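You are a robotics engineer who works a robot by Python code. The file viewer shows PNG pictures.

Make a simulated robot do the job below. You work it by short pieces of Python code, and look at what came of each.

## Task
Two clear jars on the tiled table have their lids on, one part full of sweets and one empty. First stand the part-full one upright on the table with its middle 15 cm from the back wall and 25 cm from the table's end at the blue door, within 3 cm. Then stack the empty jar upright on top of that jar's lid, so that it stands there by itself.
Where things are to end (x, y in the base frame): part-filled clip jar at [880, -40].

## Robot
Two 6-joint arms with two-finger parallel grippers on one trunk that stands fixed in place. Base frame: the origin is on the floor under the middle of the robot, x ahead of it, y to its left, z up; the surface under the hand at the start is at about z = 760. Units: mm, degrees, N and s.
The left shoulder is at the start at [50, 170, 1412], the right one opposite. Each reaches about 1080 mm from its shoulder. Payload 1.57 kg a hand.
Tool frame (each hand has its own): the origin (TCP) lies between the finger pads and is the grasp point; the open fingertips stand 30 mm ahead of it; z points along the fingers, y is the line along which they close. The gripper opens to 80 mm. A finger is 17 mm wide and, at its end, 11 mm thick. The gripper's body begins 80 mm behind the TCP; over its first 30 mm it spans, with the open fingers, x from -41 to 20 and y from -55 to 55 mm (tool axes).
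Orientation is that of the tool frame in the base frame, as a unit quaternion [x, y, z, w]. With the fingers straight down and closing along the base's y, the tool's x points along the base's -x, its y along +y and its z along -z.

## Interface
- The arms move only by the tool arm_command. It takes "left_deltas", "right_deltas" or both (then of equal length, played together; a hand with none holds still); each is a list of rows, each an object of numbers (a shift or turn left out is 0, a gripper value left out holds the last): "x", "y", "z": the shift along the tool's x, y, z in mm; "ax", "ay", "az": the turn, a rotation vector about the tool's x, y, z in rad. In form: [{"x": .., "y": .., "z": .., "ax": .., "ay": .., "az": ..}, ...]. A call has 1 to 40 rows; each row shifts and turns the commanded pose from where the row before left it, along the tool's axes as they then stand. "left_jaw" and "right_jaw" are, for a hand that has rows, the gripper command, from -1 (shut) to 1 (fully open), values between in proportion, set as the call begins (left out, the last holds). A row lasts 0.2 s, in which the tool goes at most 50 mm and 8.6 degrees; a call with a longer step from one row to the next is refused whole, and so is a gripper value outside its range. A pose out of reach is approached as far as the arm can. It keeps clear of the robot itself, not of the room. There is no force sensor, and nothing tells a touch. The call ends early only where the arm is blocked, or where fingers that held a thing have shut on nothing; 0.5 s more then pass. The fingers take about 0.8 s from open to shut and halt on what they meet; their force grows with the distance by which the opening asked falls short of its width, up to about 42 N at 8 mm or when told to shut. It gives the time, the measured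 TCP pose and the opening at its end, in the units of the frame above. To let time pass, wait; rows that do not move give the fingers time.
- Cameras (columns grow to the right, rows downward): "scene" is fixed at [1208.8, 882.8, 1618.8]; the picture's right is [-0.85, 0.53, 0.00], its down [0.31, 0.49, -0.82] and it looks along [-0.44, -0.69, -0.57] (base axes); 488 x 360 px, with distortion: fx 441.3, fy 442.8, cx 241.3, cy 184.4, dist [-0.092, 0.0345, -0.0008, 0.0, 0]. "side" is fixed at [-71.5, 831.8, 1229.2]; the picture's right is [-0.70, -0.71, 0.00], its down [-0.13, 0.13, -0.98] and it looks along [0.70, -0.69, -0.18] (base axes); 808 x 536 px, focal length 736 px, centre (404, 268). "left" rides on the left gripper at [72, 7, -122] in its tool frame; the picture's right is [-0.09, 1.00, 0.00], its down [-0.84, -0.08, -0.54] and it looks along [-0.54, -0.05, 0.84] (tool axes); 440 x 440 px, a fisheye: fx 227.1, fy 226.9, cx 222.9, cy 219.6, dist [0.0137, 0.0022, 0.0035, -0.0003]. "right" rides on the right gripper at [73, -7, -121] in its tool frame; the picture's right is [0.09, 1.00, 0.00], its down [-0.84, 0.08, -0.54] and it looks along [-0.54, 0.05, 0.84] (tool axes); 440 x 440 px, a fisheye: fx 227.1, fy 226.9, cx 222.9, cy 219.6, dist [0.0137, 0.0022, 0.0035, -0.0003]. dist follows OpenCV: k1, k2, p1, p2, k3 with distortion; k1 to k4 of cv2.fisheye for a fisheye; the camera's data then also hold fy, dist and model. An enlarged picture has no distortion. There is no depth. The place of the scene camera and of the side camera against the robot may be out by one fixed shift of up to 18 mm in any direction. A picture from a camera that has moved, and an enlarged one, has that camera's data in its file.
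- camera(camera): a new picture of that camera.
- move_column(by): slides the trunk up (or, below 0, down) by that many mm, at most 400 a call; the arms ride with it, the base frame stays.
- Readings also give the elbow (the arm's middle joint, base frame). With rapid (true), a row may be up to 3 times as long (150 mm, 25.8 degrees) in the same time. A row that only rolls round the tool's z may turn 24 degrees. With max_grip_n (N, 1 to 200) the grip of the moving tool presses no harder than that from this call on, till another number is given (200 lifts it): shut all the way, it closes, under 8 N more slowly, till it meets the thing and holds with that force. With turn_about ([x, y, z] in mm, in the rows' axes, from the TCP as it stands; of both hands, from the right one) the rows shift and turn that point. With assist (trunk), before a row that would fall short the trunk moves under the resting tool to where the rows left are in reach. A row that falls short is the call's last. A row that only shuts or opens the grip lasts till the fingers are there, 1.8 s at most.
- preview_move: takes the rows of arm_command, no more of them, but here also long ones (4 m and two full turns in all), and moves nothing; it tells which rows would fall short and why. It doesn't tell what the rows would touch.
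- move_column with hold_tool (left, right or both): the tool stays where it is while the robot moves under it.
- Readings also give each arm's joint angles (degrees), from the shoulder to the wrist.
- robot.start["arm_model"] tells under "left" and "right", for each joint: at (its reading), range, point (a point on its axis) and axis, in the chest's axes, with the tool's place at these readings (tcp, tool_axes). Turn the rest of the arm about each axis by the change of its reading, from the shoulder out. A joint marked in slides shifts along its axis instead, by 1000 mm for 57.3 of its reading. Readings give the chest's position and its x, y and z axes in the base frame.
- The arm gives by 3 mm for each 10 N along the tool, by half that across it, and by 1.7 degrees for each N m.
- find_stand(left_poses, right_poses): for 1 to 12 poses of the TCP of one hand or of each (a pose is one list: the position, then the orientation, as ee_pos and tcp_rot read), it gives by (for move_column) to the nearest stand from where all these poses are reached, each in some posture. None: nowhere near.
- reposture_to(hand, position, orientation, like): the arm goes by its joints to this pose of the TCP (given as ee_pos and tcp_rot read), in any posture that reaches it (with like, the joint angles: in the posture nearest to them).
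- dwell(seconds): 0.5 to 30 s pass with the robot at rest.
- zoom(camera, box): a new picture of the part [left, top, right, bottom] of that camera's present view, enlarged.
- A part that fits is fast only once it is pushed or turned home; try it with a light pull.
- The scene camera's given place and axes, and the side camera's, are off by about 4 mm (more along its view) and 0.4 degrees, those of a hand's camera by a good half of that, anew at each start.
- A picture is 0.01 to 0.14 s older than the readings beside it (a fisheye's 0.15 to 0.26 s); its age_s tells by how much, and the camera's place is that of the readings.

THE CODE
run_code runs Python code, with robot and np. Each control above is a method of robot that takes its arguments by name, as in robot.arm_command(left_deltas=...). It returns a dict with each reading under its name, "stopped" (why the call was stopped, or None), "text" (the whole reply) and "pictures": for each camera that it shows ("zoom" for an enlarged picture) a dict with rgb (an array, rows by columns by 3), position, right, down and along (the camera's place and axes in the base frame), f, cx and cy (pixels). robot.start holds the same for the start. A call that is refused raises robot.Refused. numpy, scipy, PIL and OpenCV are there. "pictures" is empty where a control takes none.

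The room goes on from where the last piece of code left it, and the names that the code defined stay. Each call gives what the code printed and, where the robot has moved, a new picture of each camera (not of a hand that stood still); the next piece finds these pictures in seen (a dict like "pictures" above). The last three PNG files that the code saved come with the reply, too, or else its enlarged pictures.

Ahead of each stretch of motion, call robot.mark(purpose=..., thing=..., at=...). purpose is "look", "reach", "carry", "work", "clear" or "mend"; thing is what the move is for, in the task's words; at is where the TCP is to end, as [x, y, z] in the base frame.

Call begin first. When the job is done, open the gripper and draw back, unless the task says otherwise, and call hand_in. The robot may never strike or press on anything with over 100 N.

Request:
begin()

```text
The code runs in /workdir/runs/start0.
clock: 0.0
left_ee_pos: [793.0, 169.4, 1190.2]
left_tcp_rot: [0.0, 1.0, 0.001, 0.0]
left_grip_width: 79.9
left_joint angles: [0.0, 0.0, 9.2, 10.4, 0.0, -89.9, 0.0]
left_elbow: [691.4, 169.9, 1410.4]
right_ee_pos: [642.5, -128.4, 1189.7]
right_tcp_rot: [0.0, 1.0, 0.0, -0.001]
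right_grip_width: 79.9
right_joint angles: [-3.9, 0.0, 5.5, 5.5, 0.0, -90.0, 3.9]
right_elbow: [542.3, -138.1, 1414.4]
trunk travel left (down, up): [-917.0, 53.0]
chest position: [2.3, 0.4, 1411.7]
chest axes: [[1.0, 0.0, -0.0016], [0.0, 1.0, -0.0001], [0.0016, 0.0001, 1.0]]
at 0 s; pictures: scene, right, left, side
```

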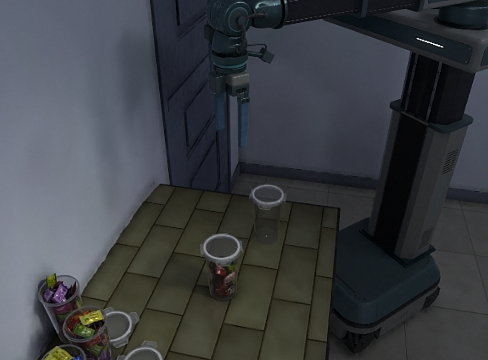

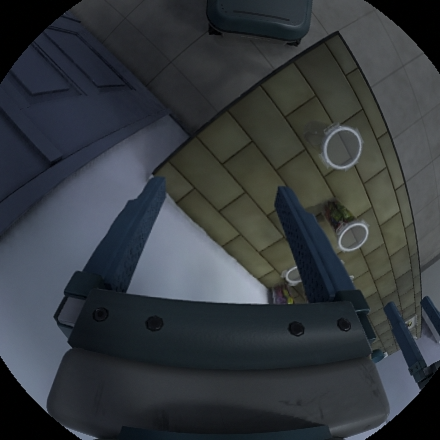

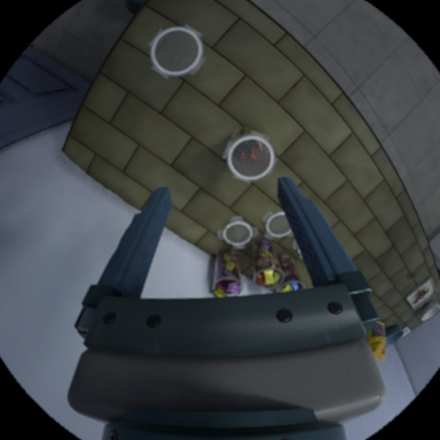

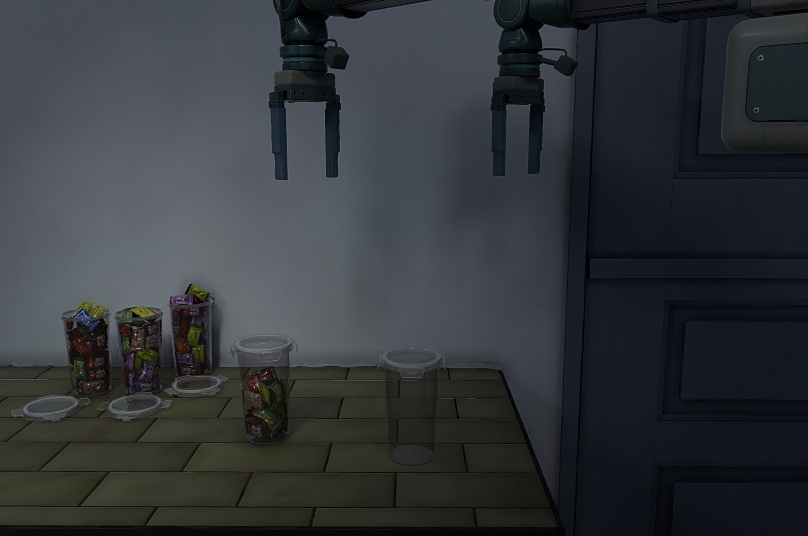

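```python
import json
from PIL import Image
s=robot.start
print(s.keys())
print(s['arm_model'])
for k,v in s['pictures'].items():
    print(k,{a:(b if a!='rgb' else b.shape) for a,b in v.items()})
def save(p,name,g=0.6):
    im=(255*(p['rgb']/255.)**g).astype(np.uint8)
    Image.fromarray(im).save(name)
z1=robot.zoom(camera='side',box=[200,320,335,455])['pictures']['zoom']
z2=robot.zoom(camera='side',box=[345,335,480,470])['pictures']['zoom']
z3=robot.zoom(camera='scene',box=[175,175,315,315])['pictures']['zoom']
for n,z in zip('123',(z1,z2,z3)):
    print({a:(b if a!='rgb' else b.shape) for a,b in z.items()})
    save(z,'z'+n+'.png')
```

```text
dict_keys(['stopped', 'text', 'clock', 'left_ee_pos', 'left_tcp_rot', 'left_grip_width', 'left_joint angles', 'left_elbow', 'right_ee_pos', 'right_tcp_rot', 'right_grip_width', 'right_joint angles', 'right_elbow', 'trunk travel left (down, up)', 'chest position', 'chest axes', 'pictures', 'arm_model'])
{'left': {'at': [0.0, 0.0, 9.2, 10.38, 0.0, -89.92, -0.02], 'range': [[-107.0, 107.0], [0.0, 0.0], [0.0, 14.0], [0.0, 14.0], [-164.0, 164.0], [-115.0, 115.0], [-172.0, 172.0]], 'point': [[48.0, 169.9, -109.2], [47.8, 169.9, 0.8], [488.3, 169.9, 1.5], [689.4, 169.9, 1.8], [689.4, 169.9, 1.8], [789.4, 170.0, 2.0], [789.6, 170.0, -63.0]], 'axis': [[-0.0016, -0.0001, 1.0], [0.0, 0.0, 0.0], [1.0, 0.0, 0.0016], [1.0, 0.0, 0.0016], [-1.0, 0.0, -0.0016], [0.0, -1.0, 0.0], [-0.0029, 0.0, 1.0]], 'slides': [False, False, True, True, False, False, False], 'tcp': [790.0, 170.0, -218.0], 'tool_axes': [[-1.0, 0.0002, -0.0029], [0.0002, 1.0, 0.0], [0.0029, 0.0, -1.0]]}, 'right': {'at': [-3.86, 0.01, 5.54, 5.5, -0.01, -89.97, 3.86], 'range': [[-107.0, 107.0], [0.0, 0.0], [0.0, 14.0], [0.0, 14.0], [-164.0, 164.0], [-115.0, 115.0], [-172.0, 172.0]],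 'point': [[48.0, -170.1, -109.2], [47.8, -170.1, 0.8], [423.6, -144.7, 1.4], [539.4, -136.9, 1.6], [539.4, -136.9, 1.6], [639.2, -130.2, 1.7], [639.3, -130.2, -63.3]], 'axis': [[0.0016, 0.0001, -1.0], [0.0, 0.0, 0.0], [0.9977, 0.0673, 0.0016], [0.9977, 0.0673, 0.0016], [0.9977, 0.0673, 0.0016], [0.0673, -0.9977, 0.0002], [0.0021, 0.0, -1.0]], 'slides': [False, False, True, True, False, False, False], 'tcp': [639.6, -130.2, -218.3], 'tool_axes': [[-1.0, 0.0001, -0.0021], [0.0001, 1.0, 0.0], [0.0021, 0.0, -1.0]]}}
scene {'position': array([1208.8,  882.8, 1618.8]), 'right': array([-0.8463,  0.5326,  0.    ]), 'down': array([ 0.3061,  0.4864, -0.8184]), 'along': array([-0.4359, -0.6926, -0.5747]), 'f': 441.3, 'cx': 241.3, 'cy': 184.4, 'fy': 442.8, 'dist': array([-0.092 ,  0.0345, -0.0008,  0.    ,  0.    ]), 'model': 'radial', 'age_s': 0.114, 'rgb': (360, 488, 3)}
right {'position': array([ 570.8, -136.9, 1311.1]), 'right': array([-9.190e-02,  9.958e-01, -8.000e-04]), 'down': array([0.837 , 0.0777, 0.5417]), 'along': array([ 0.5395,  0.0492, -0.8405]), 'f': 227.1, 'cx': 222.9, 'cy': 219.6, 'fy': 226.9, 'dist': array([ 0.0137,  0.0022,  0.0035, -0.0003]), 'model': 'fisheye', 'age_s': 0.23, 'rgb': (440, 440, 3)}
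left {'position': array([ 721.2,  176.6, 1311.4]), 'right': array([ 9.290e-02,  9.956e-01, -2.000e-04]), 'down': array([ 0.837 , -0.078 ,  0.5416]), 'along': array([ 0.5393, -0.0505, -0.8406]), 'f': 227.1, 'cx': 222.9, 'cy': 219.6, 'fy': 226.9, 'dist': array([ 0.0137,  0.0022,  0.0035, -0.0003]), 'model': 'fisheye', 'age_s': 0.225, 'rgb': (440, 440, 3)}
side {'position': array([ -71.5,  831.8, 1229.2]), 'right': array([-0.7016, -0.7125,  0.    ]), 'down': array([-0.1279,  0.1259, -0.9838]), 'along': array([ 0.701 , -0.6902, -0.1795]), 'f': 736.3, 'cx': 404.0, 'cy': 268.0, 'age_s': 0.116, 'rgb': (536, 808, 3)}
{'position': array([ -71.5,  831.8, 1229.2]), 'right': array([-0.7016, -0.7125,  0.    ]), 'down': array([-0.1279,  0.1259, -0.9838]), 'along': array([ 0.701 , -0.6902, -0.1795]), 'f': 2923.5, 'cx': 946.0, 'cy': -206.5, 'age_s': 0.116, 'rgb': (536, 808, 3)}
{'position': array([ -71.5,  831.8, 1229.2]), 'right': array([-0.7016, -0.7125,  0.    ]), 'down': array([-0.1279,  0.1259, -0.9838]), 'along': array([ 0.701 , -0.6902, -0.1795]), 'f': 2923.5, 'cx': 370.3, 'cy': -266.0, 'age_s': 0.116, 'rgb': (536, 808, 3)}
{'position': array([1208.8,  882.8, 1618.8]), 'right': array([-0.8463,  0.5326,  0.    ]), 'down': array([ 0.3061,  0.4864, -0.8184]), 'along': array([-0.4359, -0.6926, -0.5747]), 'f': 1125.0, 'cx': 234.4, 'cy': 23.8, 'age_s': 0.114, 'rgb': (360, 488, 3)}
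at 0 s; pictures: z1.png, z2.png, z3.png
```

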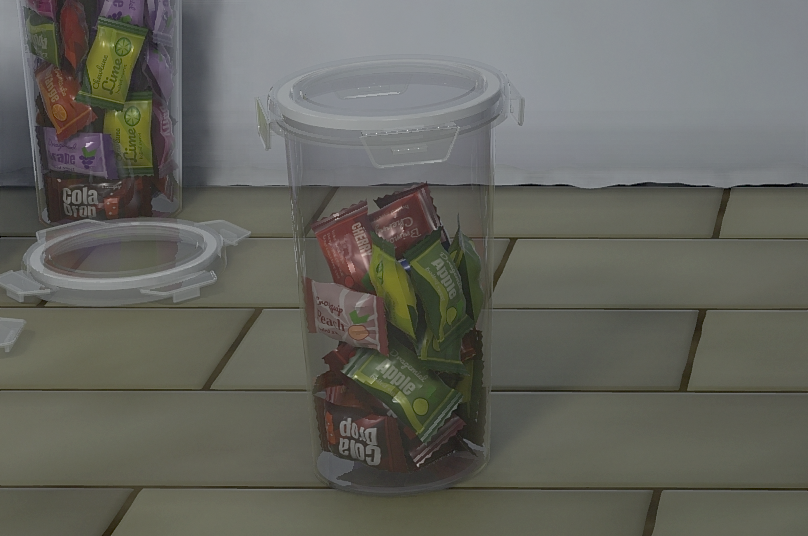

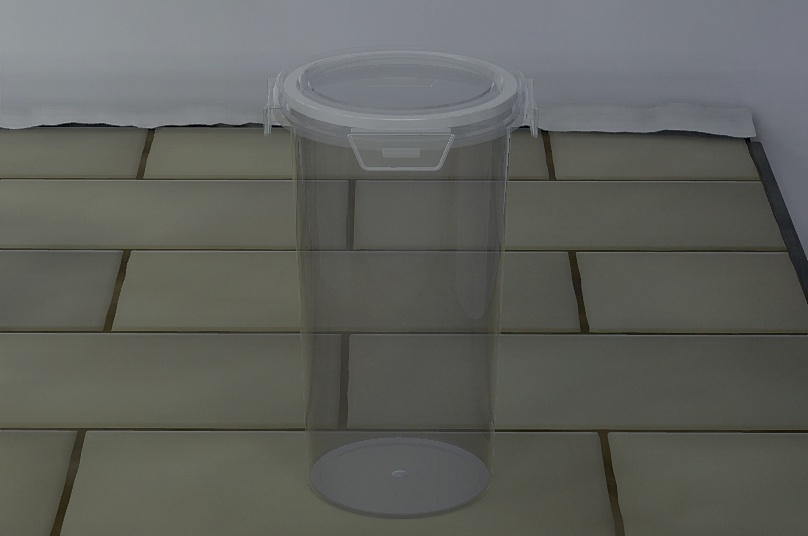

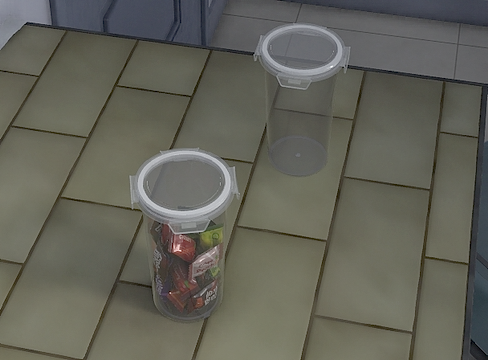

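```python
import cv2
from scipy.spatial.transform import Rotation as Rot
from scipy.optimize import least_squares
def Rm(p): 
    return np.array([p['right'],p['down'],p['along']])
def Km(p): return np.array([[p['f'],0,p['cx']],[0,p.get('fy',p['f']),p['cy']],[0,0,1.]])
def proj(p,X):
    X=np.atleast_2d(np.array(X,float)); c=(X-p['position'])@Rm(p).T
    m=p.get('model')
    if m=='fisheye':
        r=np.hypot(c[:,0],c[:,1]); th=np.arctan2(r,c[:,2]); k=p['dist']
        td=th*(1+k[0]*th**2+k[1]*th**4+k[2]*th**6+k[3]*th**8)
        x=c[:,0]/np.maximum(r,1e-9)*td;y=c[:,1]/np.maximum(r,1e-9)*td
    else:
        x=c[:,0]/c[:,2];y=c[:,1]/c[:,2]
        if m=='radial':
            k1,k2,p1,p2,k3=p['dist']; r2=x*x+y*y; d=1+k1*r2+k2*r2**2+k3*r2**3
            x,y=x*d+2*p1*x*y+p2*(r2+2*x*x), y*d+p1*(r2+2*y*y)+2*p2*x*y
    return np.stack([p['f']*x+p['cx'],p.get('fy',p['f'])*y+p['cy']],1)
def ray(p,uv):
    uv=np.array(uv,float).reshape(1,1,2); m=p.get('model')
    if m=='fisheye': n=cv2.fisheye.undistortPoints(uv,Km(p),np.array(p['dist']))[0,0]
    elif m=='radial': n=cv2.undistortPoints(uv,Km(p),np.array(p['dist']))[0,0]
    else: n=(uv[0,0]-[p['cx'],p['cy']])/p['f']
    d=Rm(p).T@np.array([n[0],n[1],1.]); return d/np.linalg.norm(d)
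def onz(p,uv,z):
    d=ray(p,uv); return p['position']+d*(z-p['position'][2])/d[2]
def tri(obs):
    A=np.zeros((3,3));b=np.zeros(3)
    for p,uv in obs:
        d=ray(p,uv);M=np.eye(3)-np.outer(d,d);A+=M;b+=M@p['position']
    X=np.linalg.solve(A,b)
    return X,[round(float(np.linalg.norm(np.cross(X-p['position'],ray(p,uv)))),1) for p,uv in obs]
np.set_printoptions(precision=2,suppress=True)
P=s['pictures']
print('full lid',tri([(z1,(388,91)),(z3,(185,184))]), tri([(P['left'],(250.5,157.5)),(P['right'],(352,236))]))
print('empty lid',tri([(z2,(401,85)),(z3,(302,50))]), tri([(P['left'],(177,51)),(P['right'],(342,147))]))
print('empty base',tri([(z2,(399,474)),(z3,(298,156))]))
print('corner',tri([(P['side'],(500,370)),(P['scene'],(161,184))]), tri([(P['left'],(63,150)),(P['right'],(153,173))]))
z4=robot.zoom(camera='left',box=[210,117,290,197])['pictures']['zoom']
z5=robot.zoom(camera='left',box=[137,11,217,91])['pictures']['zoom']
z6=robot.zoom(camera='right',box=[280,110,430,260])['pictures']['zoom']
for n,z in zip('456',(z4,z5,z6)):
    print({a:(b if a!='rgb' else b.shape) for a,b in z.items()})
    save(z,'z'+n+'.png')
```

```text
full lid (array([848.05, 225.94, 916.48]), [0.2, 0.2]) (array([851.17, 215.9 , 903.08]), [0.5, 0.5])
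empty lid (array([641.31, 114.56, 916.36]), [0.1, 0.1]) (array([642.16, 106.71, 900.1 ]), [0.5, 0.5])
empty base (array([641.  , 115.28, 767.92]), [0.2, 0.2])
corner (array([ 792.13, -286.12,  768.88]), [0.7, 0.7]) (array([ 798.64, -305.95,  745.99]), [2.2, 2.2])
{'position': array([ 721.2,  176.6, 1311.4]), 'right': array([ 0.09,  1.  , -0.  ]), 'down': array([ 0.84, -0.08,  0.54]), 'along': array([ 0.54, -0.05, -0.84]), 'f': 1101.2, 'cx': 73.7, 'cy': 549.8, 'age_s': 0.225, 'rgb': (440, 440, 3)}
{'position': array([ 721.2,  176.6, 1311.4]), 'right': array([ 0.09,  1.  , -0.  ]), 'down': array([ 0.84, -0.08,  0.54]), 'along': array([ 0.54, -0.05, -0.84]), 'f': 597.5, 'cx': 396.7, 'cy': 817.7, 'age_s': 0.225, 'rgb': (440, 440, 3)}
{'position': array([ 570.8, -136.9, 1311.1]), 'right': array([-0.09,  1.  , -0.  ]), 'down': array([0.84, 0.08, 0.54]), 'along': array([ 0.54,  0.05, -0.84]), 'f': 381.1, 'cx': -98.7, 'cy': 314.9, 'age_s': 0.23, 'rgb': (440, 440, 3)}
at 0 s; pictures: z4.png, z5.png, z6.png
```

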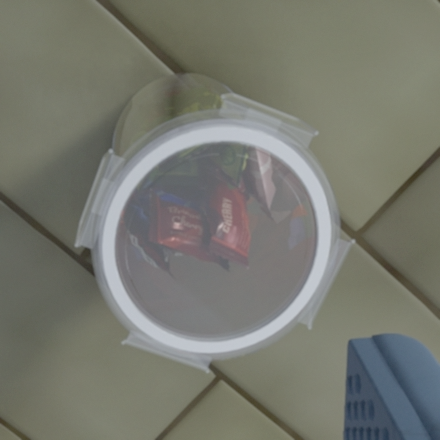

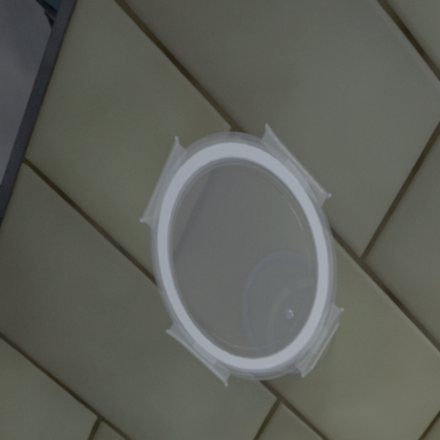

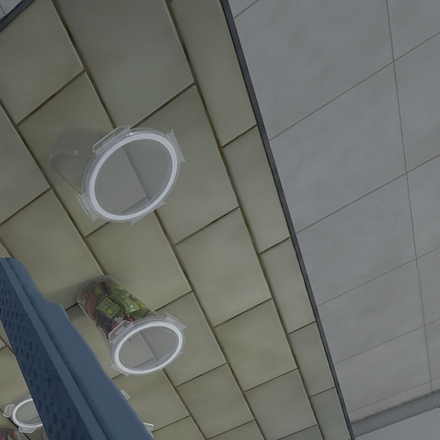

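```python
a=robot.zoom(camera='side',box=[200,0,490,190])['pictures']['zoom']
b=robot.zoom(camera='side',box=[440,0,730,190])['pictures']['zoom']
c=robot.zoom(camera='scene',box=[150,0,370,162])['pictures']['zoom']
za,zb,zc=a,b,c
for n,z in zip('abc',(a,b,c)):
    print({a:(b if a!='rgb' else b.shape) for a,b in z.items()})
    save(z,'z'+n+'.png',0.5)
for uv in [(161,184),(340,208),(328,359),(80,295)]:
    print(uv,onz(P['scene'],uv,768))
for uv in [(230,195),(240,172),(487,205)]:
    print('floor',uv,onz(P['scene'],uv,8))
for uv in [(168,113),(190,138),(338,31)]:
    print('floor r',uv,onz(P['right'],uv,0),onz(P['right'],uv,760))
```

```text
{'position': array([ -71.5,  831.8, 1229.2]), 'right': array([-0.7 , -0.71,  0.  ]), 'down': array([-0.13,  0.13, -0.98]), 'along': array([ 0.7 , -0.69, -0.18]), 'f': 2051.6, 'cx': 568.4, 'cy': 746.7, 'age_s': 0.116, 'rgb': (536, 808, 3)}
{'position': array([ -71.5,  831.8, 1229.2]), 'right': array([-0.7 , -0.71,  0.  ]), 'down': array([-0.13,  0.13, -0.98]), 'along': array([ 0.7 , -0.69, -0.18]), 'f': 2051.6, 'cx': -100.3, 'cy': 746.7, 'age_s': 0.116, 'rgb': (536, 808, 3)}
{'position': array([1208.8,  882.8, 1618.8]), 'right': array([-0.85,  0.53,  0.  ]), 'down': array([ 0.31,  0.49, -0.82]), 'along': array([-0.44, -0.69, -0.57]), 'f': 958.9, 'cx': 202.0, 'cy': 408.0, 'age_s': 0.114, 'rgb': (360, 488, 3)}
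(161, 184) [ 791.23 -288.55  768.  ]
(340, 208) [370.19 130.68 768.  ]
(328, 359) [754.62 514.81 768.  ]
(80, 295) [1161.94   49.29  768.  ]
floor (230, 195) [ 105.93 -999.85    8.  ]
floor (240, 172) [  -81.46 -1183.43     8.  ]
floor (487, 205) [-1166.     -73.57     8.  ]
floor r (168, 113) [ 724.86 -436.07    0.  ] [ 635.56 -262.65  760.  ]
floor r (190, 138) [ 868.34 -302.2     0.  ] [ 695.87 -206.38  760.  ]
floor r (338, 31) [ 95.11 468.16   0.  ] [370.85 117.43 760.  ]
at 0 s; pictures: za.png, zb.png, zc.png
```

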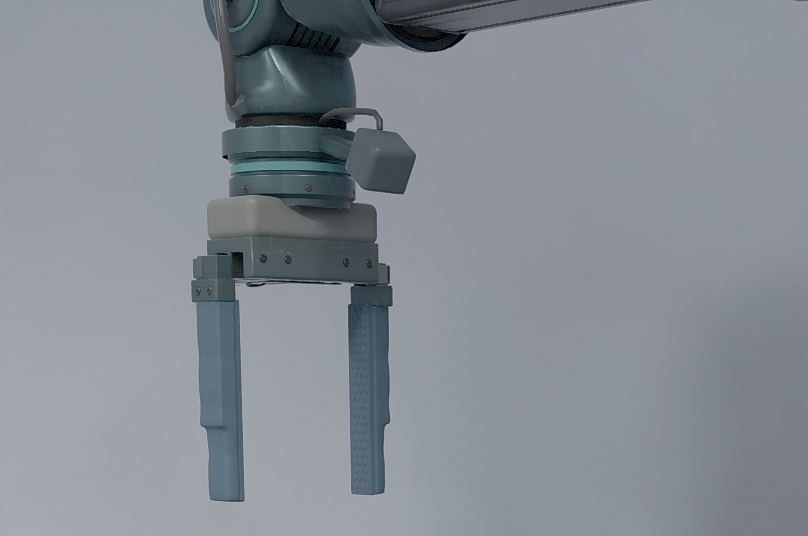

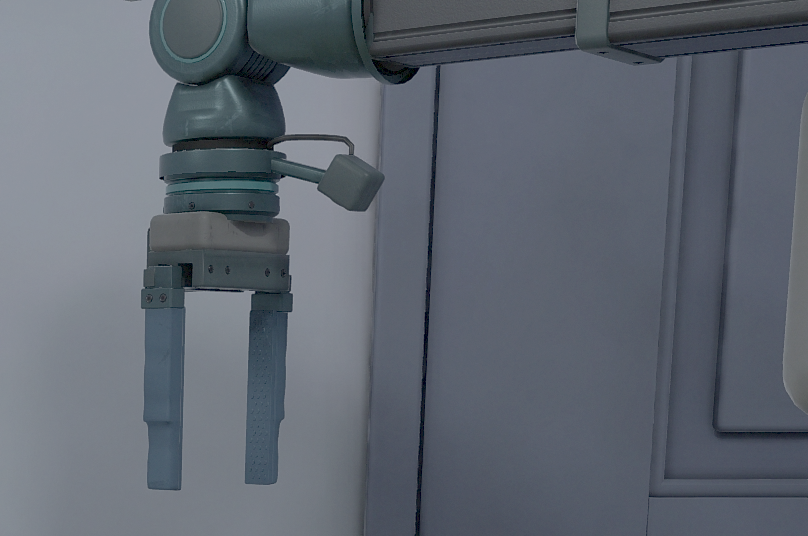

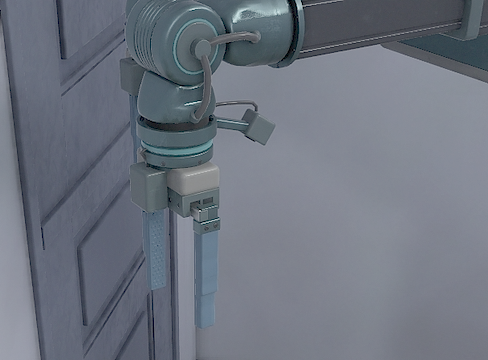

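```python
a=robot.zoom(camera='side',box=[520,0,808,191])['pictures']['zoom']
b=robot.zoom(camera='scene',box=[288,0,488,148])['pictures']['zoom']
save(a,'za.png',0.5);save(b,'zb.png',0.5)
Image.fromarray((255*(P['scene']['rgb']/255.)**0.5).astype(np.uint8)).resize((976,720),Image.LANCZOS).save('zc.png')
def ony(p,uv,y):
    d=ray(p,uv); return p['position']+d*(y-p['position'][1])/d[1]
for y in (200,250,300):
    print(ony(P['side'],(722,100),y),ony(P['side'],(740,150),y),ony(P['side'],(740,20),y))
za2,zb2=a,b
```

```text
[ 191.38  200.   1256.88] [ 173.37  200.   1215.88] [ 181.71  200.   1319.91]
[ 170.58  250.   1254.69] [ 153.99  250.   1216.93] [ 161.67  250.   1312.73]
[ 149.77  300.   1252.5 ] [ 134.61  300.   1217.99] [ 141.63  300.   1305.55]
at 0 s; pictures: za.png, zb.png, zc.png
```

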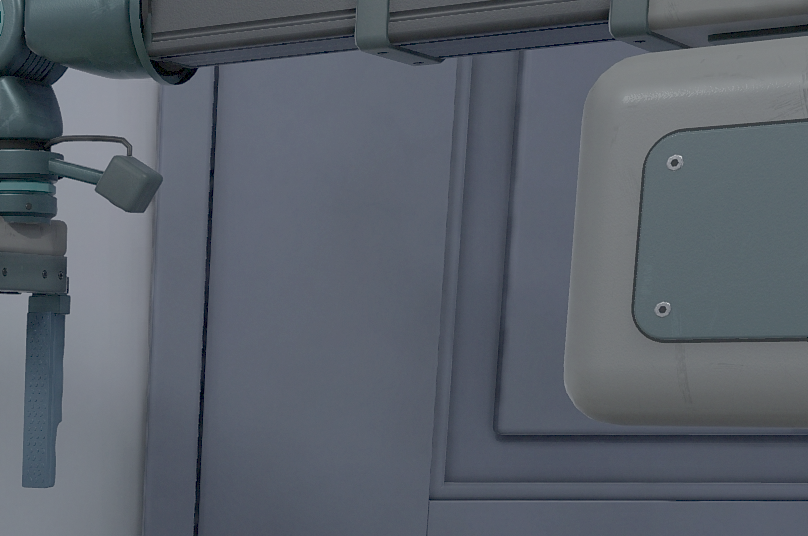

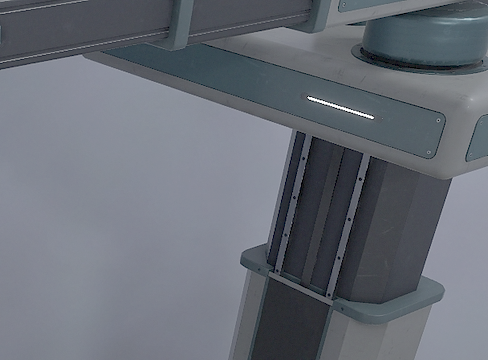

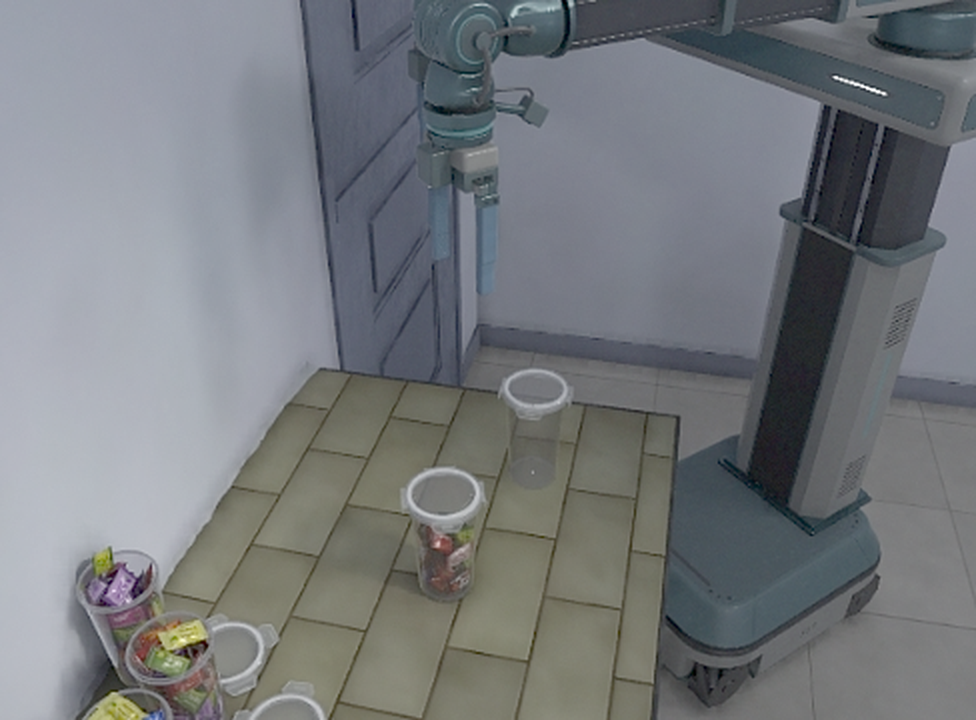

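```python
def ortho(cam,base,z,xr=(360,1150),yr=(-320,520),tile=None):
    H,W=base['rgb'].shape[:2]
    xs=np.arange(*xr,1.);ys=np.arange(*yr,1.)
    G=np.stack(np.meshgrid(xs,ys,indexing='ij'),-1); X=np.concatenate([G.reshape(-1,2),np.full((G.size//2,1),z)],1)
    uv=proj(base,X); out=np.zeros((len(X),3),np.uint8)
    e=X[:,0]*.7016+X[:,1]*.7125; n=X[:,0]*.7125-X[:,1]*.7016
    on=(e>330)&(n>160)&(n<800)
    tw,th=tile
    for u0 in range(0,W,tw):
        for v0 in range(0,H,th):
            m=on&(uv[:,0]>=u0)&(uv[:,0]<min(W,u0+tw))&(uv[:,1]>=v0)&(uv[:,1]<min(H,v0+th))
            if m.sum()<1500: continue
            try: zz=robot.zoom(camera=cam,box=[max(0,u0-6),max(0,v0-6),min(W,u0+tw+6),min(H,v0+th+6)])['pictures']['zoom']
            except robot.Refused as ex: print(ex); continue
            q=proj(zz,X).astype(np.float32).reshape(len(xs),len(ys),2)
            im=cv2.remap(zz['rgb'],q[...,0]-.5,q[...,1]-.5,cv2.INTER_LINEAR).reshape(-1,3)
            out[m]=im[m]
    return out.reshape(len(xs),len(ys),3)
O={}
Z0={'scene':768,'side':768,'left':760,'right':760}
O['scene']=ortho('scene',P['scene'],768,tile=(122,90))
O['side']=ortho('side',P['side'],768,tile=(135,90))
O['left']=ortho('left',P['left'],760,tile=(88,88))
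O['right']=ortho('right',P['right'],760,tile=(55,55))
M=np.vstack([np.hstack([O['scene'],O['side']]),np.hstack([O['left'],O['right']])])
Image.fromarray((255*(M/255.)**0.6).astype(np.uint8)).save('o.png')
```

```text
at 0 s; pictures: o.png
```

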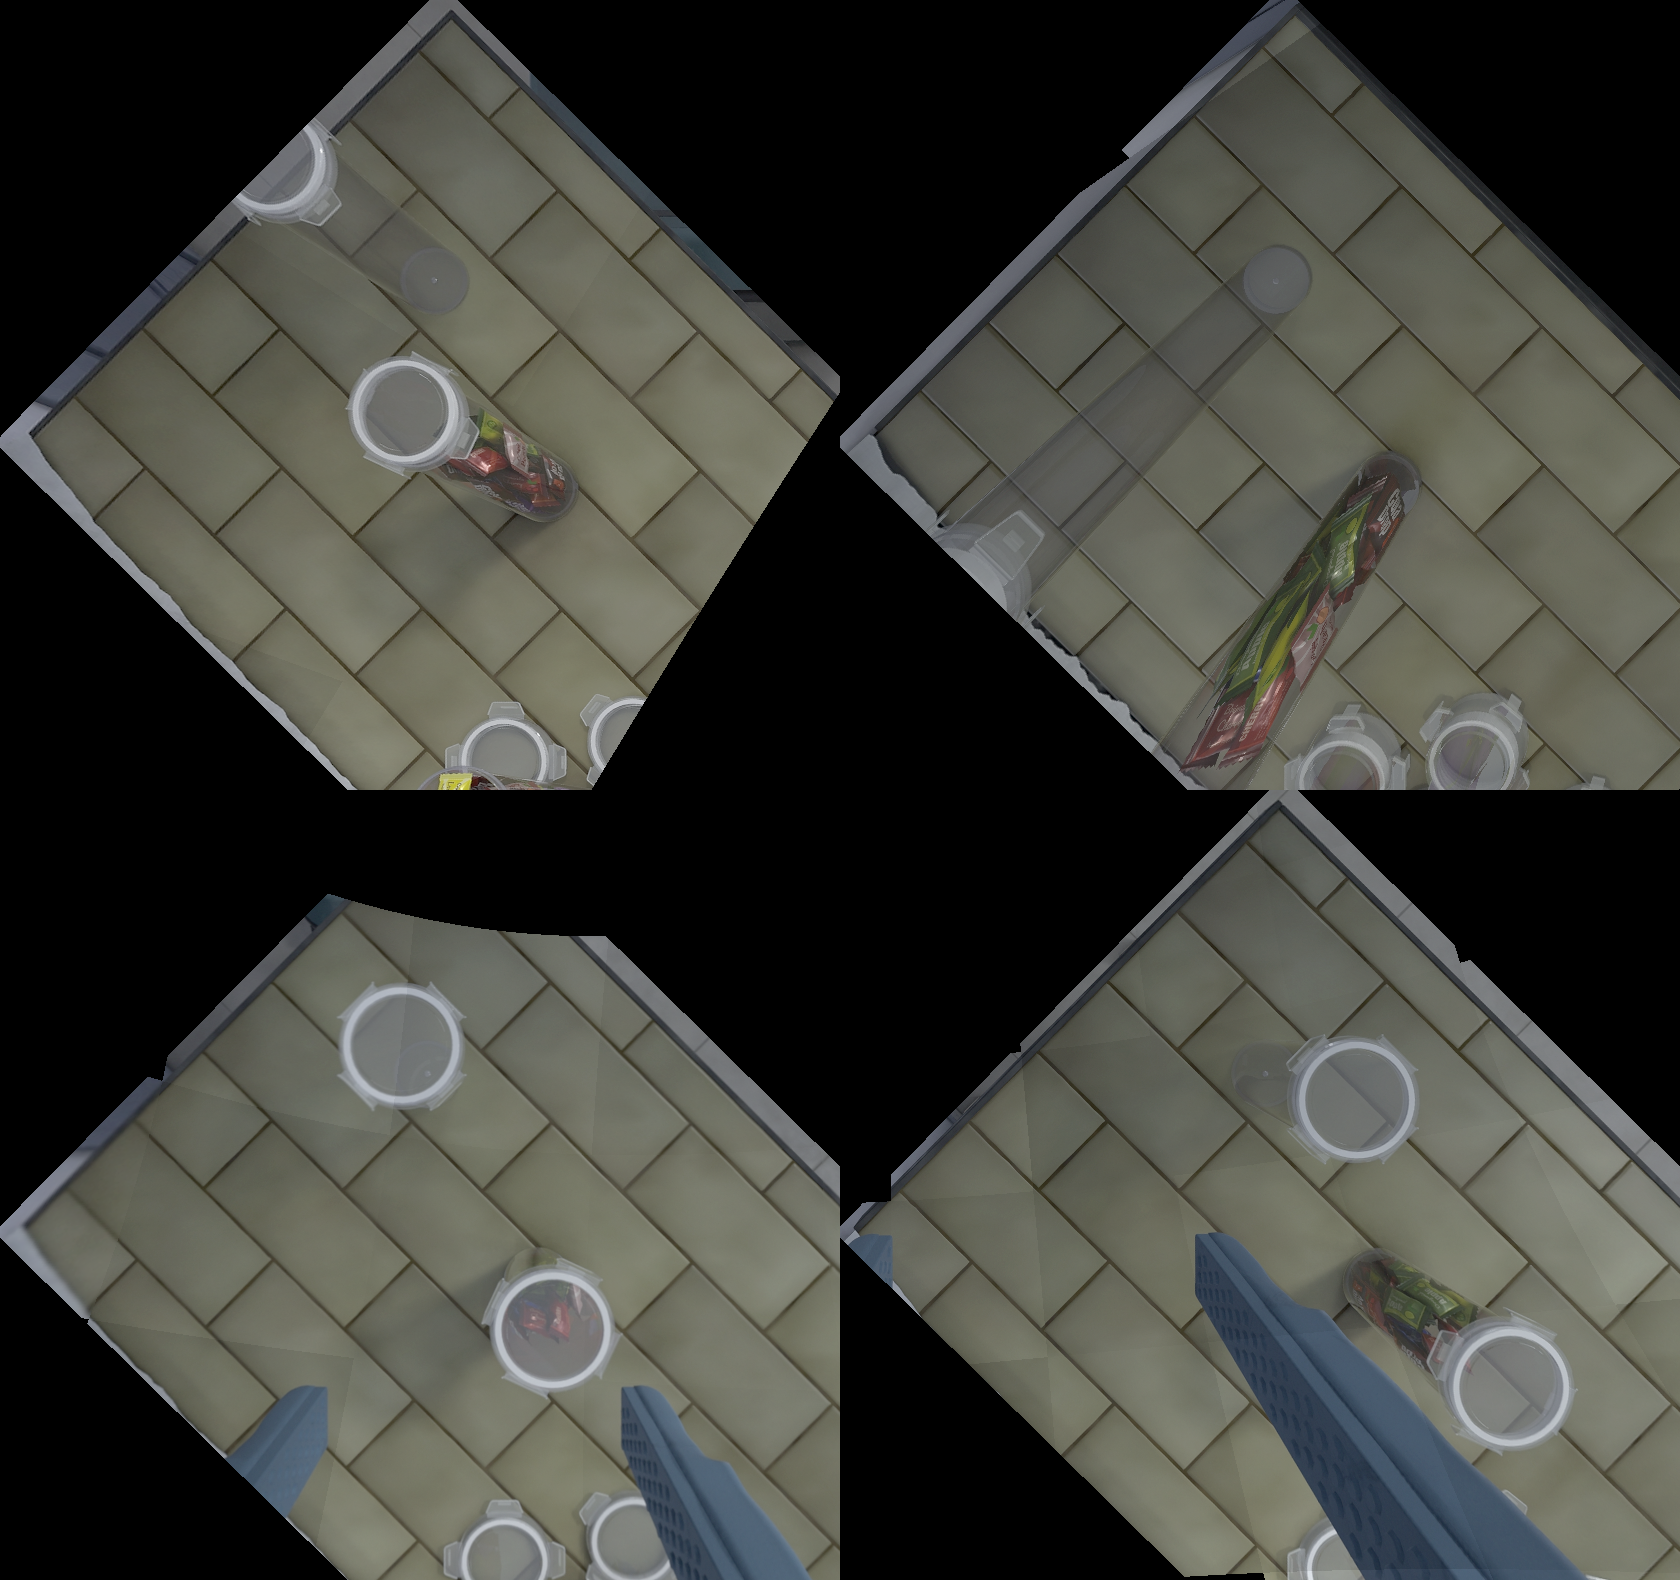

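```python
J=[(415,190),(556,190),(495,255),(631,258),(697,331),(558,331),(417,331),(278,331),(215,393),(493,395),(633,395),(696,471),(143,470),(215,533),(354,535),(284,609),(420,609),(559,609),(495,673),(356,673),(489,118),(282,470)]
def feat(im):
    g=np.log(im.astype(np.float32).mean(2)+5); return np.clip(cv2.GaussianBlur(g,(0,0),1.5)-cv2.GaussianBlur(g,(0,0),5),-.25,.1)
F={k:feat(v) for k,v in O.items()}
def match(A,B,pa,pb,h=20,sr=8):
    t=A[pa[1]-h:pa[1]+h+1,pa[0]-h:pa[0]+h+1]; w=B[pb[1]-h-sr:pb[1]+h+sr+1,pb[0]-h-sr:pb[0]+h+sr+1]
    r=cv2.matchTemplate(w,t,cv2.TM_CCOEFF_NORMED); j,i=np.unravel_index(r.argmax(),r.shape)
    if min(i,j)==0 or max(i,j)==2*sr: return None,0
    di=.5*(r[j,i-1]-r[j,i+1])/(r[j,i-1]-2*r[j,i]+r[j,i+1]); dj=.5*(r[j-1,i]-r[j+1,i])/(r[j-1,i]-2*r[j,i]+r[j+1,i])
    return np.array([pb[0]+i+di-sr,pb[1]+j+dj-sr]),r[j,i]
off={'scene':(0,0),'side':(4,-4),'left':(-7,3),'right':(-12,3)}
OBS=[]
for n,pj in enumerate(J):
    for k in O:
        q,sc=match(F['scene'],F[k],pj,(pj[0]+off[k][0],pj[1]+off[k][1]))
        if sc>0.8: OBS.append((k,n,np.array([360+q[1],-320+q[0],Z0[k]])))
print({k:sum(o[0]==k for o in OBS) for k in O})
cams=list(O)
def unp(x): return x[:24].reshape(4,6),x[24:27],x[27],x[28:].reshape(-1,2)
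def res(x):
    C,sh,zt,pts=unp(x); r=[]
    for k,n,X in OBS:
        c=C[cams.index(k)]; p=P[k]['position']; d=Rot.from_rotvec(np.radians(c[3:])).apply(X-p); d/=np.linalg.norm(d)
        o=p+c[:3]+(sh if k in('scene','side') else 0); v=np.r_[pts[n],zt]-o; v/=np.linalg.norm(v)
        r+=list(np.cross(d,v)/0.0007)
    for i,k in enumerate(cams):
        f=1 if i<2 else .55
        r+=list(C[i,:3]/(3*f))+list(C[i,3:]/(.27*f))
    r+=list(sh/9)+[(zt-760)/3]
    return np.array(r)
x0=np.r_[np.zeros(27),760,np.array([(360+b,-320+a) for a,b in J]).ravel()]
so=least_squares(res,x0,loss='soft_l1');C,sh,zt,pts=unp(so.x);print(C,sh,zt,np.std(so.fun))
fl=robot.zoom(camera='left',box=[125,170,205,250])['pictures']['zoom']
fr=robot.zoom(camera='left',box=[255,162,335,242])['pictures']['zoom']
T0=(np.array(s['left_ee_pos']),Rot.from_quat(s['left_tcp_rot']))
ims=[]
for z,sg in((fl,-1),(fr,1)):
    im=cv2.resize((255*(z['rgb']/255.)**.6).astype(np.uint8),None,fx=2,fy=2,interpolation=cv2.INTER_CUBIC)
    for xx in(-8.5,8.5):
        for yy in (40,51):
            for zz in(30,15,0):
                q=proj(z,T0[0]+T0[1].apply([xx,sg*yy,zz]))[0]*2
                cv2.circle(im,(int(q[0]),int(q[1])),2,(255,0,0) if yy==40 else (255,255,0),-1)
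    ims.append(im)
Image.fromarray(np.hstack(ims)).save('f.png')
```

```text
{'scene': 22, 'side': 21, 'left': 18, 'right': 18}
[[ 1.02  0.91  0.56 -0.04 -0.07  0.07]
 [-0.9  -1.57 -1.06 -0.05 -0.01  0.  ]
 [-1.05 -0.75  2.06 -0.06 -0.06  0.  ]
 [ 1.01  0.97 -1.42  0.18  0.2  -0.15]] [ 0.91 -5.43 -4.52] 759.7434631982923 0.23324599605716817
at 0 s; pictures: f.png
```

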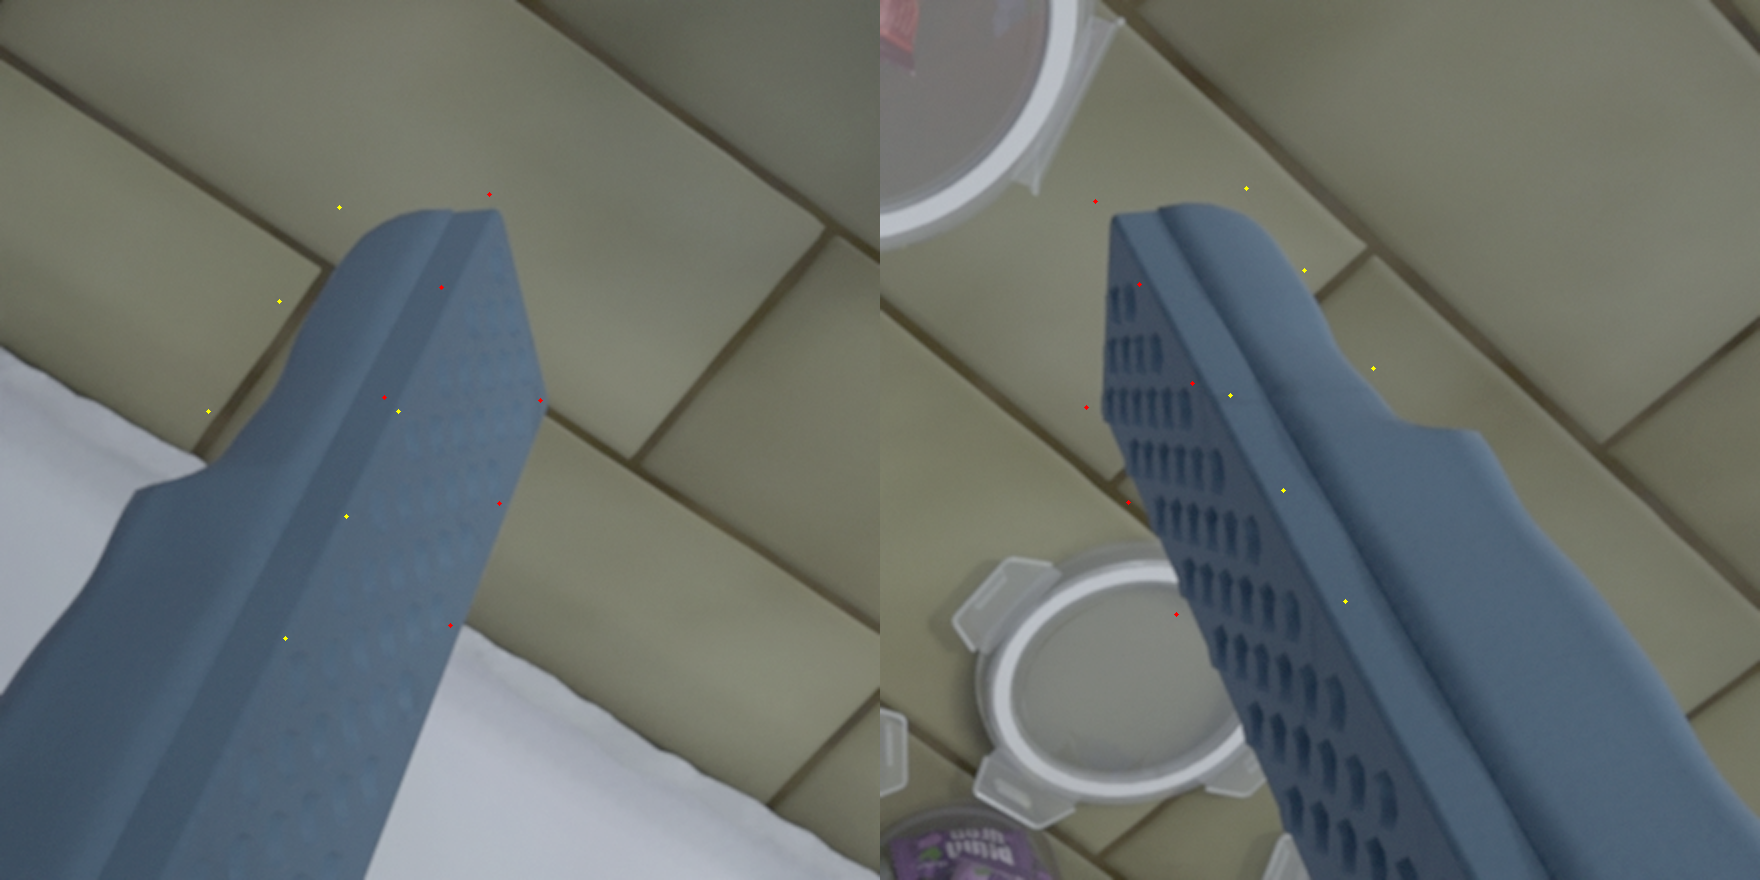

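```python
def corr(p,k):
    c=C[cams.index(k)]; q=dict(p); R=Rot.from_rotvec(np.radians(c[3:]))
    q['position']=p['position']+c[:3]+(sh if k in('scene','side') else 0)
    for a in('right','down','along'): q[a]=R.apply(p[a])
    return q
from scipy.ndimage import map_coordinates,gaussian_filter1d,gaussian_filter
def samp(p,X,g=None):
    uv=proj(p,X.reshape(-1,3)); g=p['rgb'].astype(float).mean(2) if g is None else g
    return map_coordinates(g,[uv[:,1]-.5,uv[:,0]-.5],order=1,mode='nearest').reshape(X.shape[:-1])
def ring(p,c,z):
    c=np.array(c,float)
    for it in range(3):
        an=np.radians(np.arange(0,360,4));rr=np.arange(28,50,.1)
        X=np.stack([c[0]+np.outer(np.cos(an),rr),c[1]+np.outer(np.sin(an),rr),np.full((len(an),len(rr)),z)],-1)
        v=gaussian_filter1d(samp(p,X),4,axis=1,order=1); out=[]
        for r in(rr[v.argmax(1)],rr[v.argmin(1)]):
            f=least_squares(lambda x:x[0]*np.cos(an)+x[1]*np.sin(an)+x[2]-r,[0,0,np.median(r)],loss='cauchy',f_scale=.3).x; out.append(f)
        c=c+(out[0][:2]+out[1][:2])/2
    return c,out[0][2],out[1][2]
for nm,c0,L in(('full',(850,219),[(z1,'side'),(z3,'scene'),(z4,'left'),(z6,'right')]),('empty',(642,108),[(z2,'side'),(z3,'scene'),(z5,'left'),(z6,'right')])):
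    ob=[]
    for z,k in L:
        q=corr(z,k); r=ring(q,c0,909); print(nm,k,r); ob.append((q,proj(q,np.r_[r[0],909])[0]))
    print(tri(ob))
print('base',tri([(corr(z2,'side'),(399,474)),(corr(z3,'scene'),(298,156)),(corr(z5,'left'),(290,314))]))
def prof(p,c,hs):
    d=np.r_[c,0]-np.r_[p['position'][:2],0]; d/=np.linalg.norm(d); l=np.array([d[1],-d[0],0])
    for h in hs:
        t=np.arange(-46,46,.05); X=np.r_[c,760+h]+t[None,:,None]*l+np.arange(-4,4.1,.5)[:,None,None]*np.array([0,0,1.])
        v=np.abs(gaussian_filter1d(samp(p,X).mean(0),5,order=1)); r0=33.6+.04*h
        a=[t[m][v[m].argmax()] for m in(abs(t+r0)<2,abs(t-r0)<2)]
        print(h,np.round(a,1),round(a[1]-a[0],1))
prof(corr(z2,'side'),(642,108.5),range(10,140,15))
ze=robot.zoom(camera='side',box=[372,340,452,393])['pictures']['zoom']
zf=robot.zoom(camera='side',box=[224,325,304,378])['pictures']['zoom']
zg=robot.zoom(camera='scene',box=[190,225,254,272])['pictures']['zoom']
def stretch(im):
    lo,hi=np.percentile(im,[0.5,99.8]); return np.clip((im.astype(float)-lo)/(hi-lo)*255,0,255).astype(np.uint8)
for n,z in zip('efg',(ze,zf,zg)): Image.fromarray(stretch(z['rgb'])).save('z'+n+'.png')
```

```text
full side (array([849.74, 218.22]), np.float64(44.73371998270361), np.float64(42.29074072705523))
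full scene (array([848.83, 214.05]), np.float64(37.537196825254824), np.float64(42.24509958427774))
full left (array([851.57, 216.33]), np.float64(37.57292409250374), np.float64(42.32116059350395))
full right (array([852.42, 219.4 ]), np.float64(37.757049069825115), np.float64(42.37305576140034))
(array([850.67, 216.94, 910.42]), [1.9, 1.3, 0.9, 1.0])
empty side (array([646.68, 104.21]), np.float64(37.998054364101), np.float64(46.88180353841024))
empty scene (array([640.26, 103.09]), np.float64(37.5079222058787), np.float64(42.4097145608729))
empty left (array([642.48, 105.14]), np.float64(37.598142038566436), np.float64(42.498957386900756))
empty right (array([643.07, 108.06]), np.float64(37.77584173183227), np.float64(42.312624629866676))
(array([642.92, 106.49, 911.21]), [1.4, 0.8, 0.9, 0.3])
base (array([642.93, 106.42, 761.46]), [0.4, 0.6, 0.3])
10 [-32.6  35.2] 67.8
25 [-33.5  35.8] 69.2
40 [-33.8  36.5] 70.3
55 [-35.4  35.5] 70.9
70 [-35.1  37.5] 72.6
85 [-36.  38.] 74.0
100 [-36.7  39.3] 76.0
115 [-36.3  38.8] 75.0
130 [-36.9  39.6] 76.4
at 0 s; pictures: ze.png, zf.png, zg.png
```

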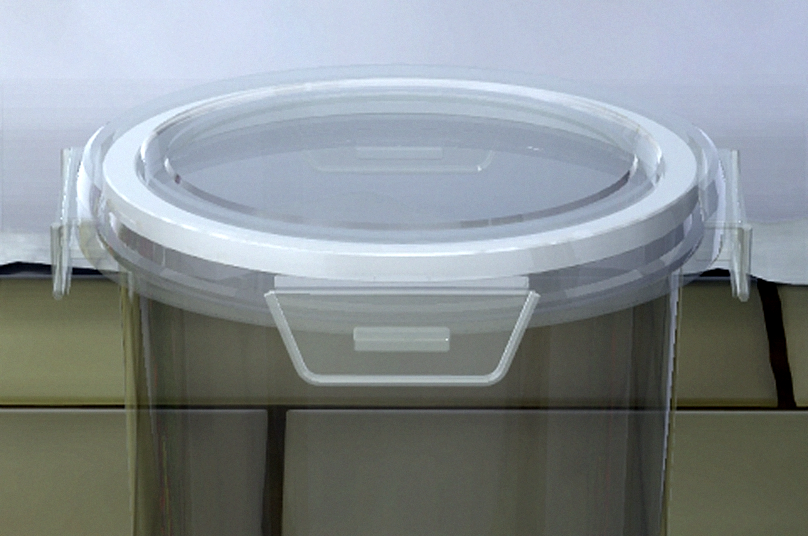

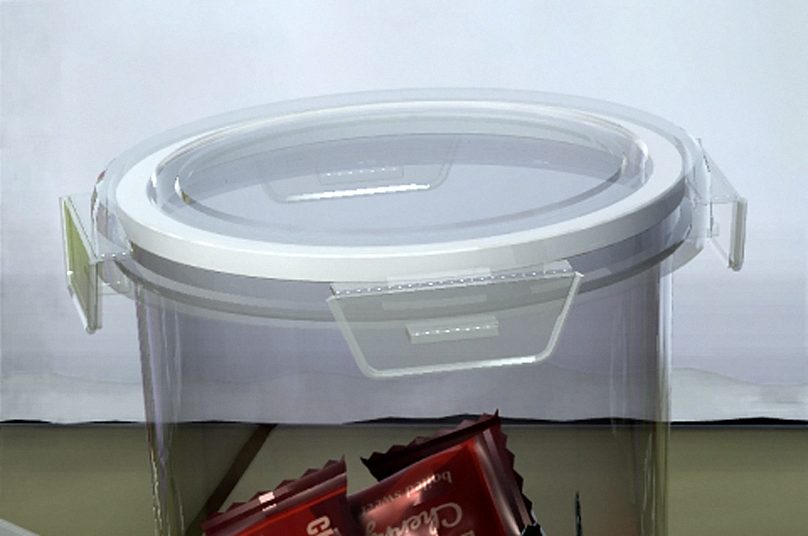

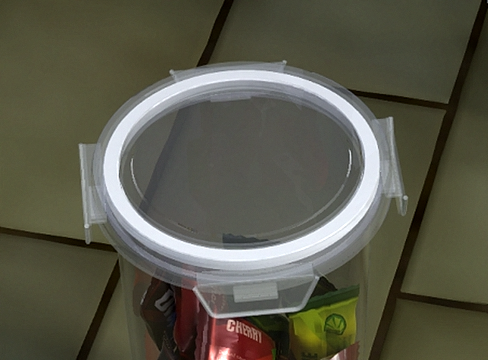

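```python
from scipy.spatial.transform import Slerp
def RT(az,th):
    a,t=np.radians([az,th]); z=np.array([np.cos(t)*np.cos(a),np.cos(t)*np.sin(a),-np.sin(t)]); y=np.array([-np.sin(a),np.cos(a),0]); return Rot.from_matrix(np.stack([np.cross(y,z),y,z],1))
def rows(T,poses):
    out=[];p,R=T
    for q,S in poses:
        d=R.inv().apply(np.array(q)-p); a=(R.inv()*S).as_rotvec()
        out.append(dict(zip(('x','y','z','ax','ay','az'),map(float,np.r_[d,a])))); p,R=np.array(q,float),S
    return out
def hd(az): return np.array([np.cos(np.radians(az)),np.sin(np.radians(az)),0])
def pose(r,h='left'): return (np.array(r[h+'_ee_pos'],float),Rot.from_quat(r[h+'_tcp_rot']))
JF=np.array([850.8,217.3,760]);JE=np.array([642.9,106.4,760]);TG=np.array([880,-40,760.])
TH=25
g1=JF+[0,0,68]-7*hd(-15); pre1=g1-85*hd(-15)
print(g1,pre1)
print(robot.preview_move(left_deltas=rows(T0,[(pre1,RT(-15,TH))]))['text'])
for dz in (20,50,100,200):
    print(dz,robot.preview_move(left_deltas=[{'z':dz}])['text'])
print(robot.preview_move(left_deltas=[{'z':200}],right_deltas=[{'z':200}])['text'])
print(robot.find_stand(left_poses=[list(pre1)+list(RT(-15,TH).as_quat())])['text'])
```

```text
[844.04 219.11 828.  ] [761.93 241.11 828.  ]
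left hand would fall short: row 1 (row 1: the arm can't take that pose from this posture; short by 370.0 mm and 66.0 degrees; no clear posture reaches the last pose from here; with assist the robot looks for a place from which the rows are in reach)
20 left hand would fall short: row 1 (row 1: the arm can't take that pose from this posture; short by 20.0 mm and 0.0 degrees; no clear posture reaches the last pose from here; with assist the robot looks for a place from which the rows are in reach)
50 left hand would fall short: row 1 (row 1: the arm can't take that pose from this posture; short by 49.0 mm and 0.0 degrees; the last pose is in reach with the trunk moved by -50.0 mm; with assist the robot looks for a place from which the rows are in reach)
100 left hand would fall short: row 1 (row 1: the arm can't take that pose from this posture; short by 99.0 mm and 0.0 degrees; the last pose is in reach with the trunk moved by -100.0 mm; with assist the robot looks for a place from which the rows are in reach)
200 left hand would fall short: row 1 (row 1: the arm can't take that pose from this posture; short by 199.0 mm and 0.0 degrees; the last pose is in reach with the trunk moved by -200.0 mm; with assist the robot looks for a place from which the rows are in reach)
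left hand would fall short: row 1 (row 1: the arm can't take that pose from this posture; short by 199.0 mm and 0.0 degrees; the last pose is in reach with the trunk moved by -200.0 mm; with assist the robot looks for a place from which the rows are in reach)
right hand would fall short: row 1 (row 1: the arm can't take that pose from this posture; short by 199.0 mm and 0.0 degrees; the last pose is in reach with the trunk moved by -200.0 mm; with assist the robot looks for a place from which the rows are in reach)
by: None
at 0 s; pictures: scene, side
```

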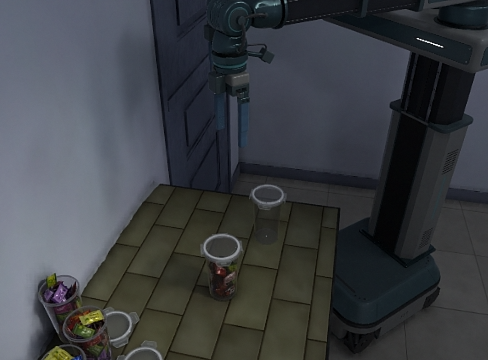

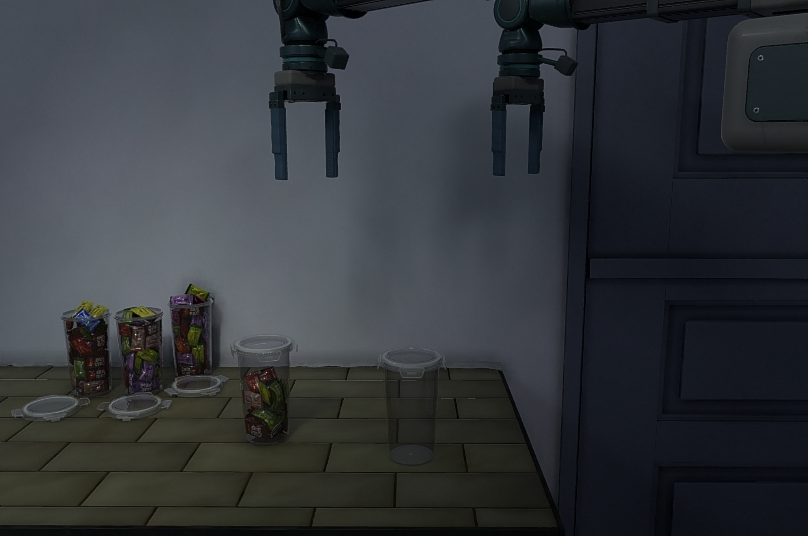

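```python
def wrist(T): return T[0]-220*T[1].apply([0,0,1])
def fromw(w,R): return (np.array(w)+220*R.apply([0,0,1]),R)
def ease(n):
    t=np.arange(1,n+1)/n; return (1-np.cos(np.pi*t))/2
def wpath(T,tcp,R,n):
    w0=wrist(T); w1=wrist((np.array(tcp,float),R)); w1[2]=w0[2]
    sl=Slerp([0,1],Rot.concatenate([T[1],R]))
    return [fromw(w0+(w1-w0)*u,sl(min(u,1.))) for u in ease(n)]
TR0=pose(s,'right')
pl=wpath(T0,pre1,RT(-15,TH),13); pr=wpath(TR0,[480,-270,1190],RT(-13,90),13)
L=rows(T0,pl);Rr=rows(TR0,pr)
def chk(L): return max(np.linalg.norm([r['x'],r['y'],r['z']]) for r in L),max(np.degrees(np.linalg.norm([r['ax'],r['ay'],r['az']])) for r in L)
print(chk(L),chk(Rr),pl[-1][0],wrist(pl[-1]),pr[-1][0])
print(robot.preview_move(left_deltas=L,right_deltas=Rr)['text'])
```

```text
(np.float64(21.90303563306844), np.float64(8.020237492120847)) (np.float64(25.980200820014833), np.float64(1.5670374574237822)) [ 761.93  241.11 1317.22] [ 569.34  292.72 1410.2 ] [ 480.  -270.  1189.7]
every row is in reach
at 0 s; pictures: scene, side
```

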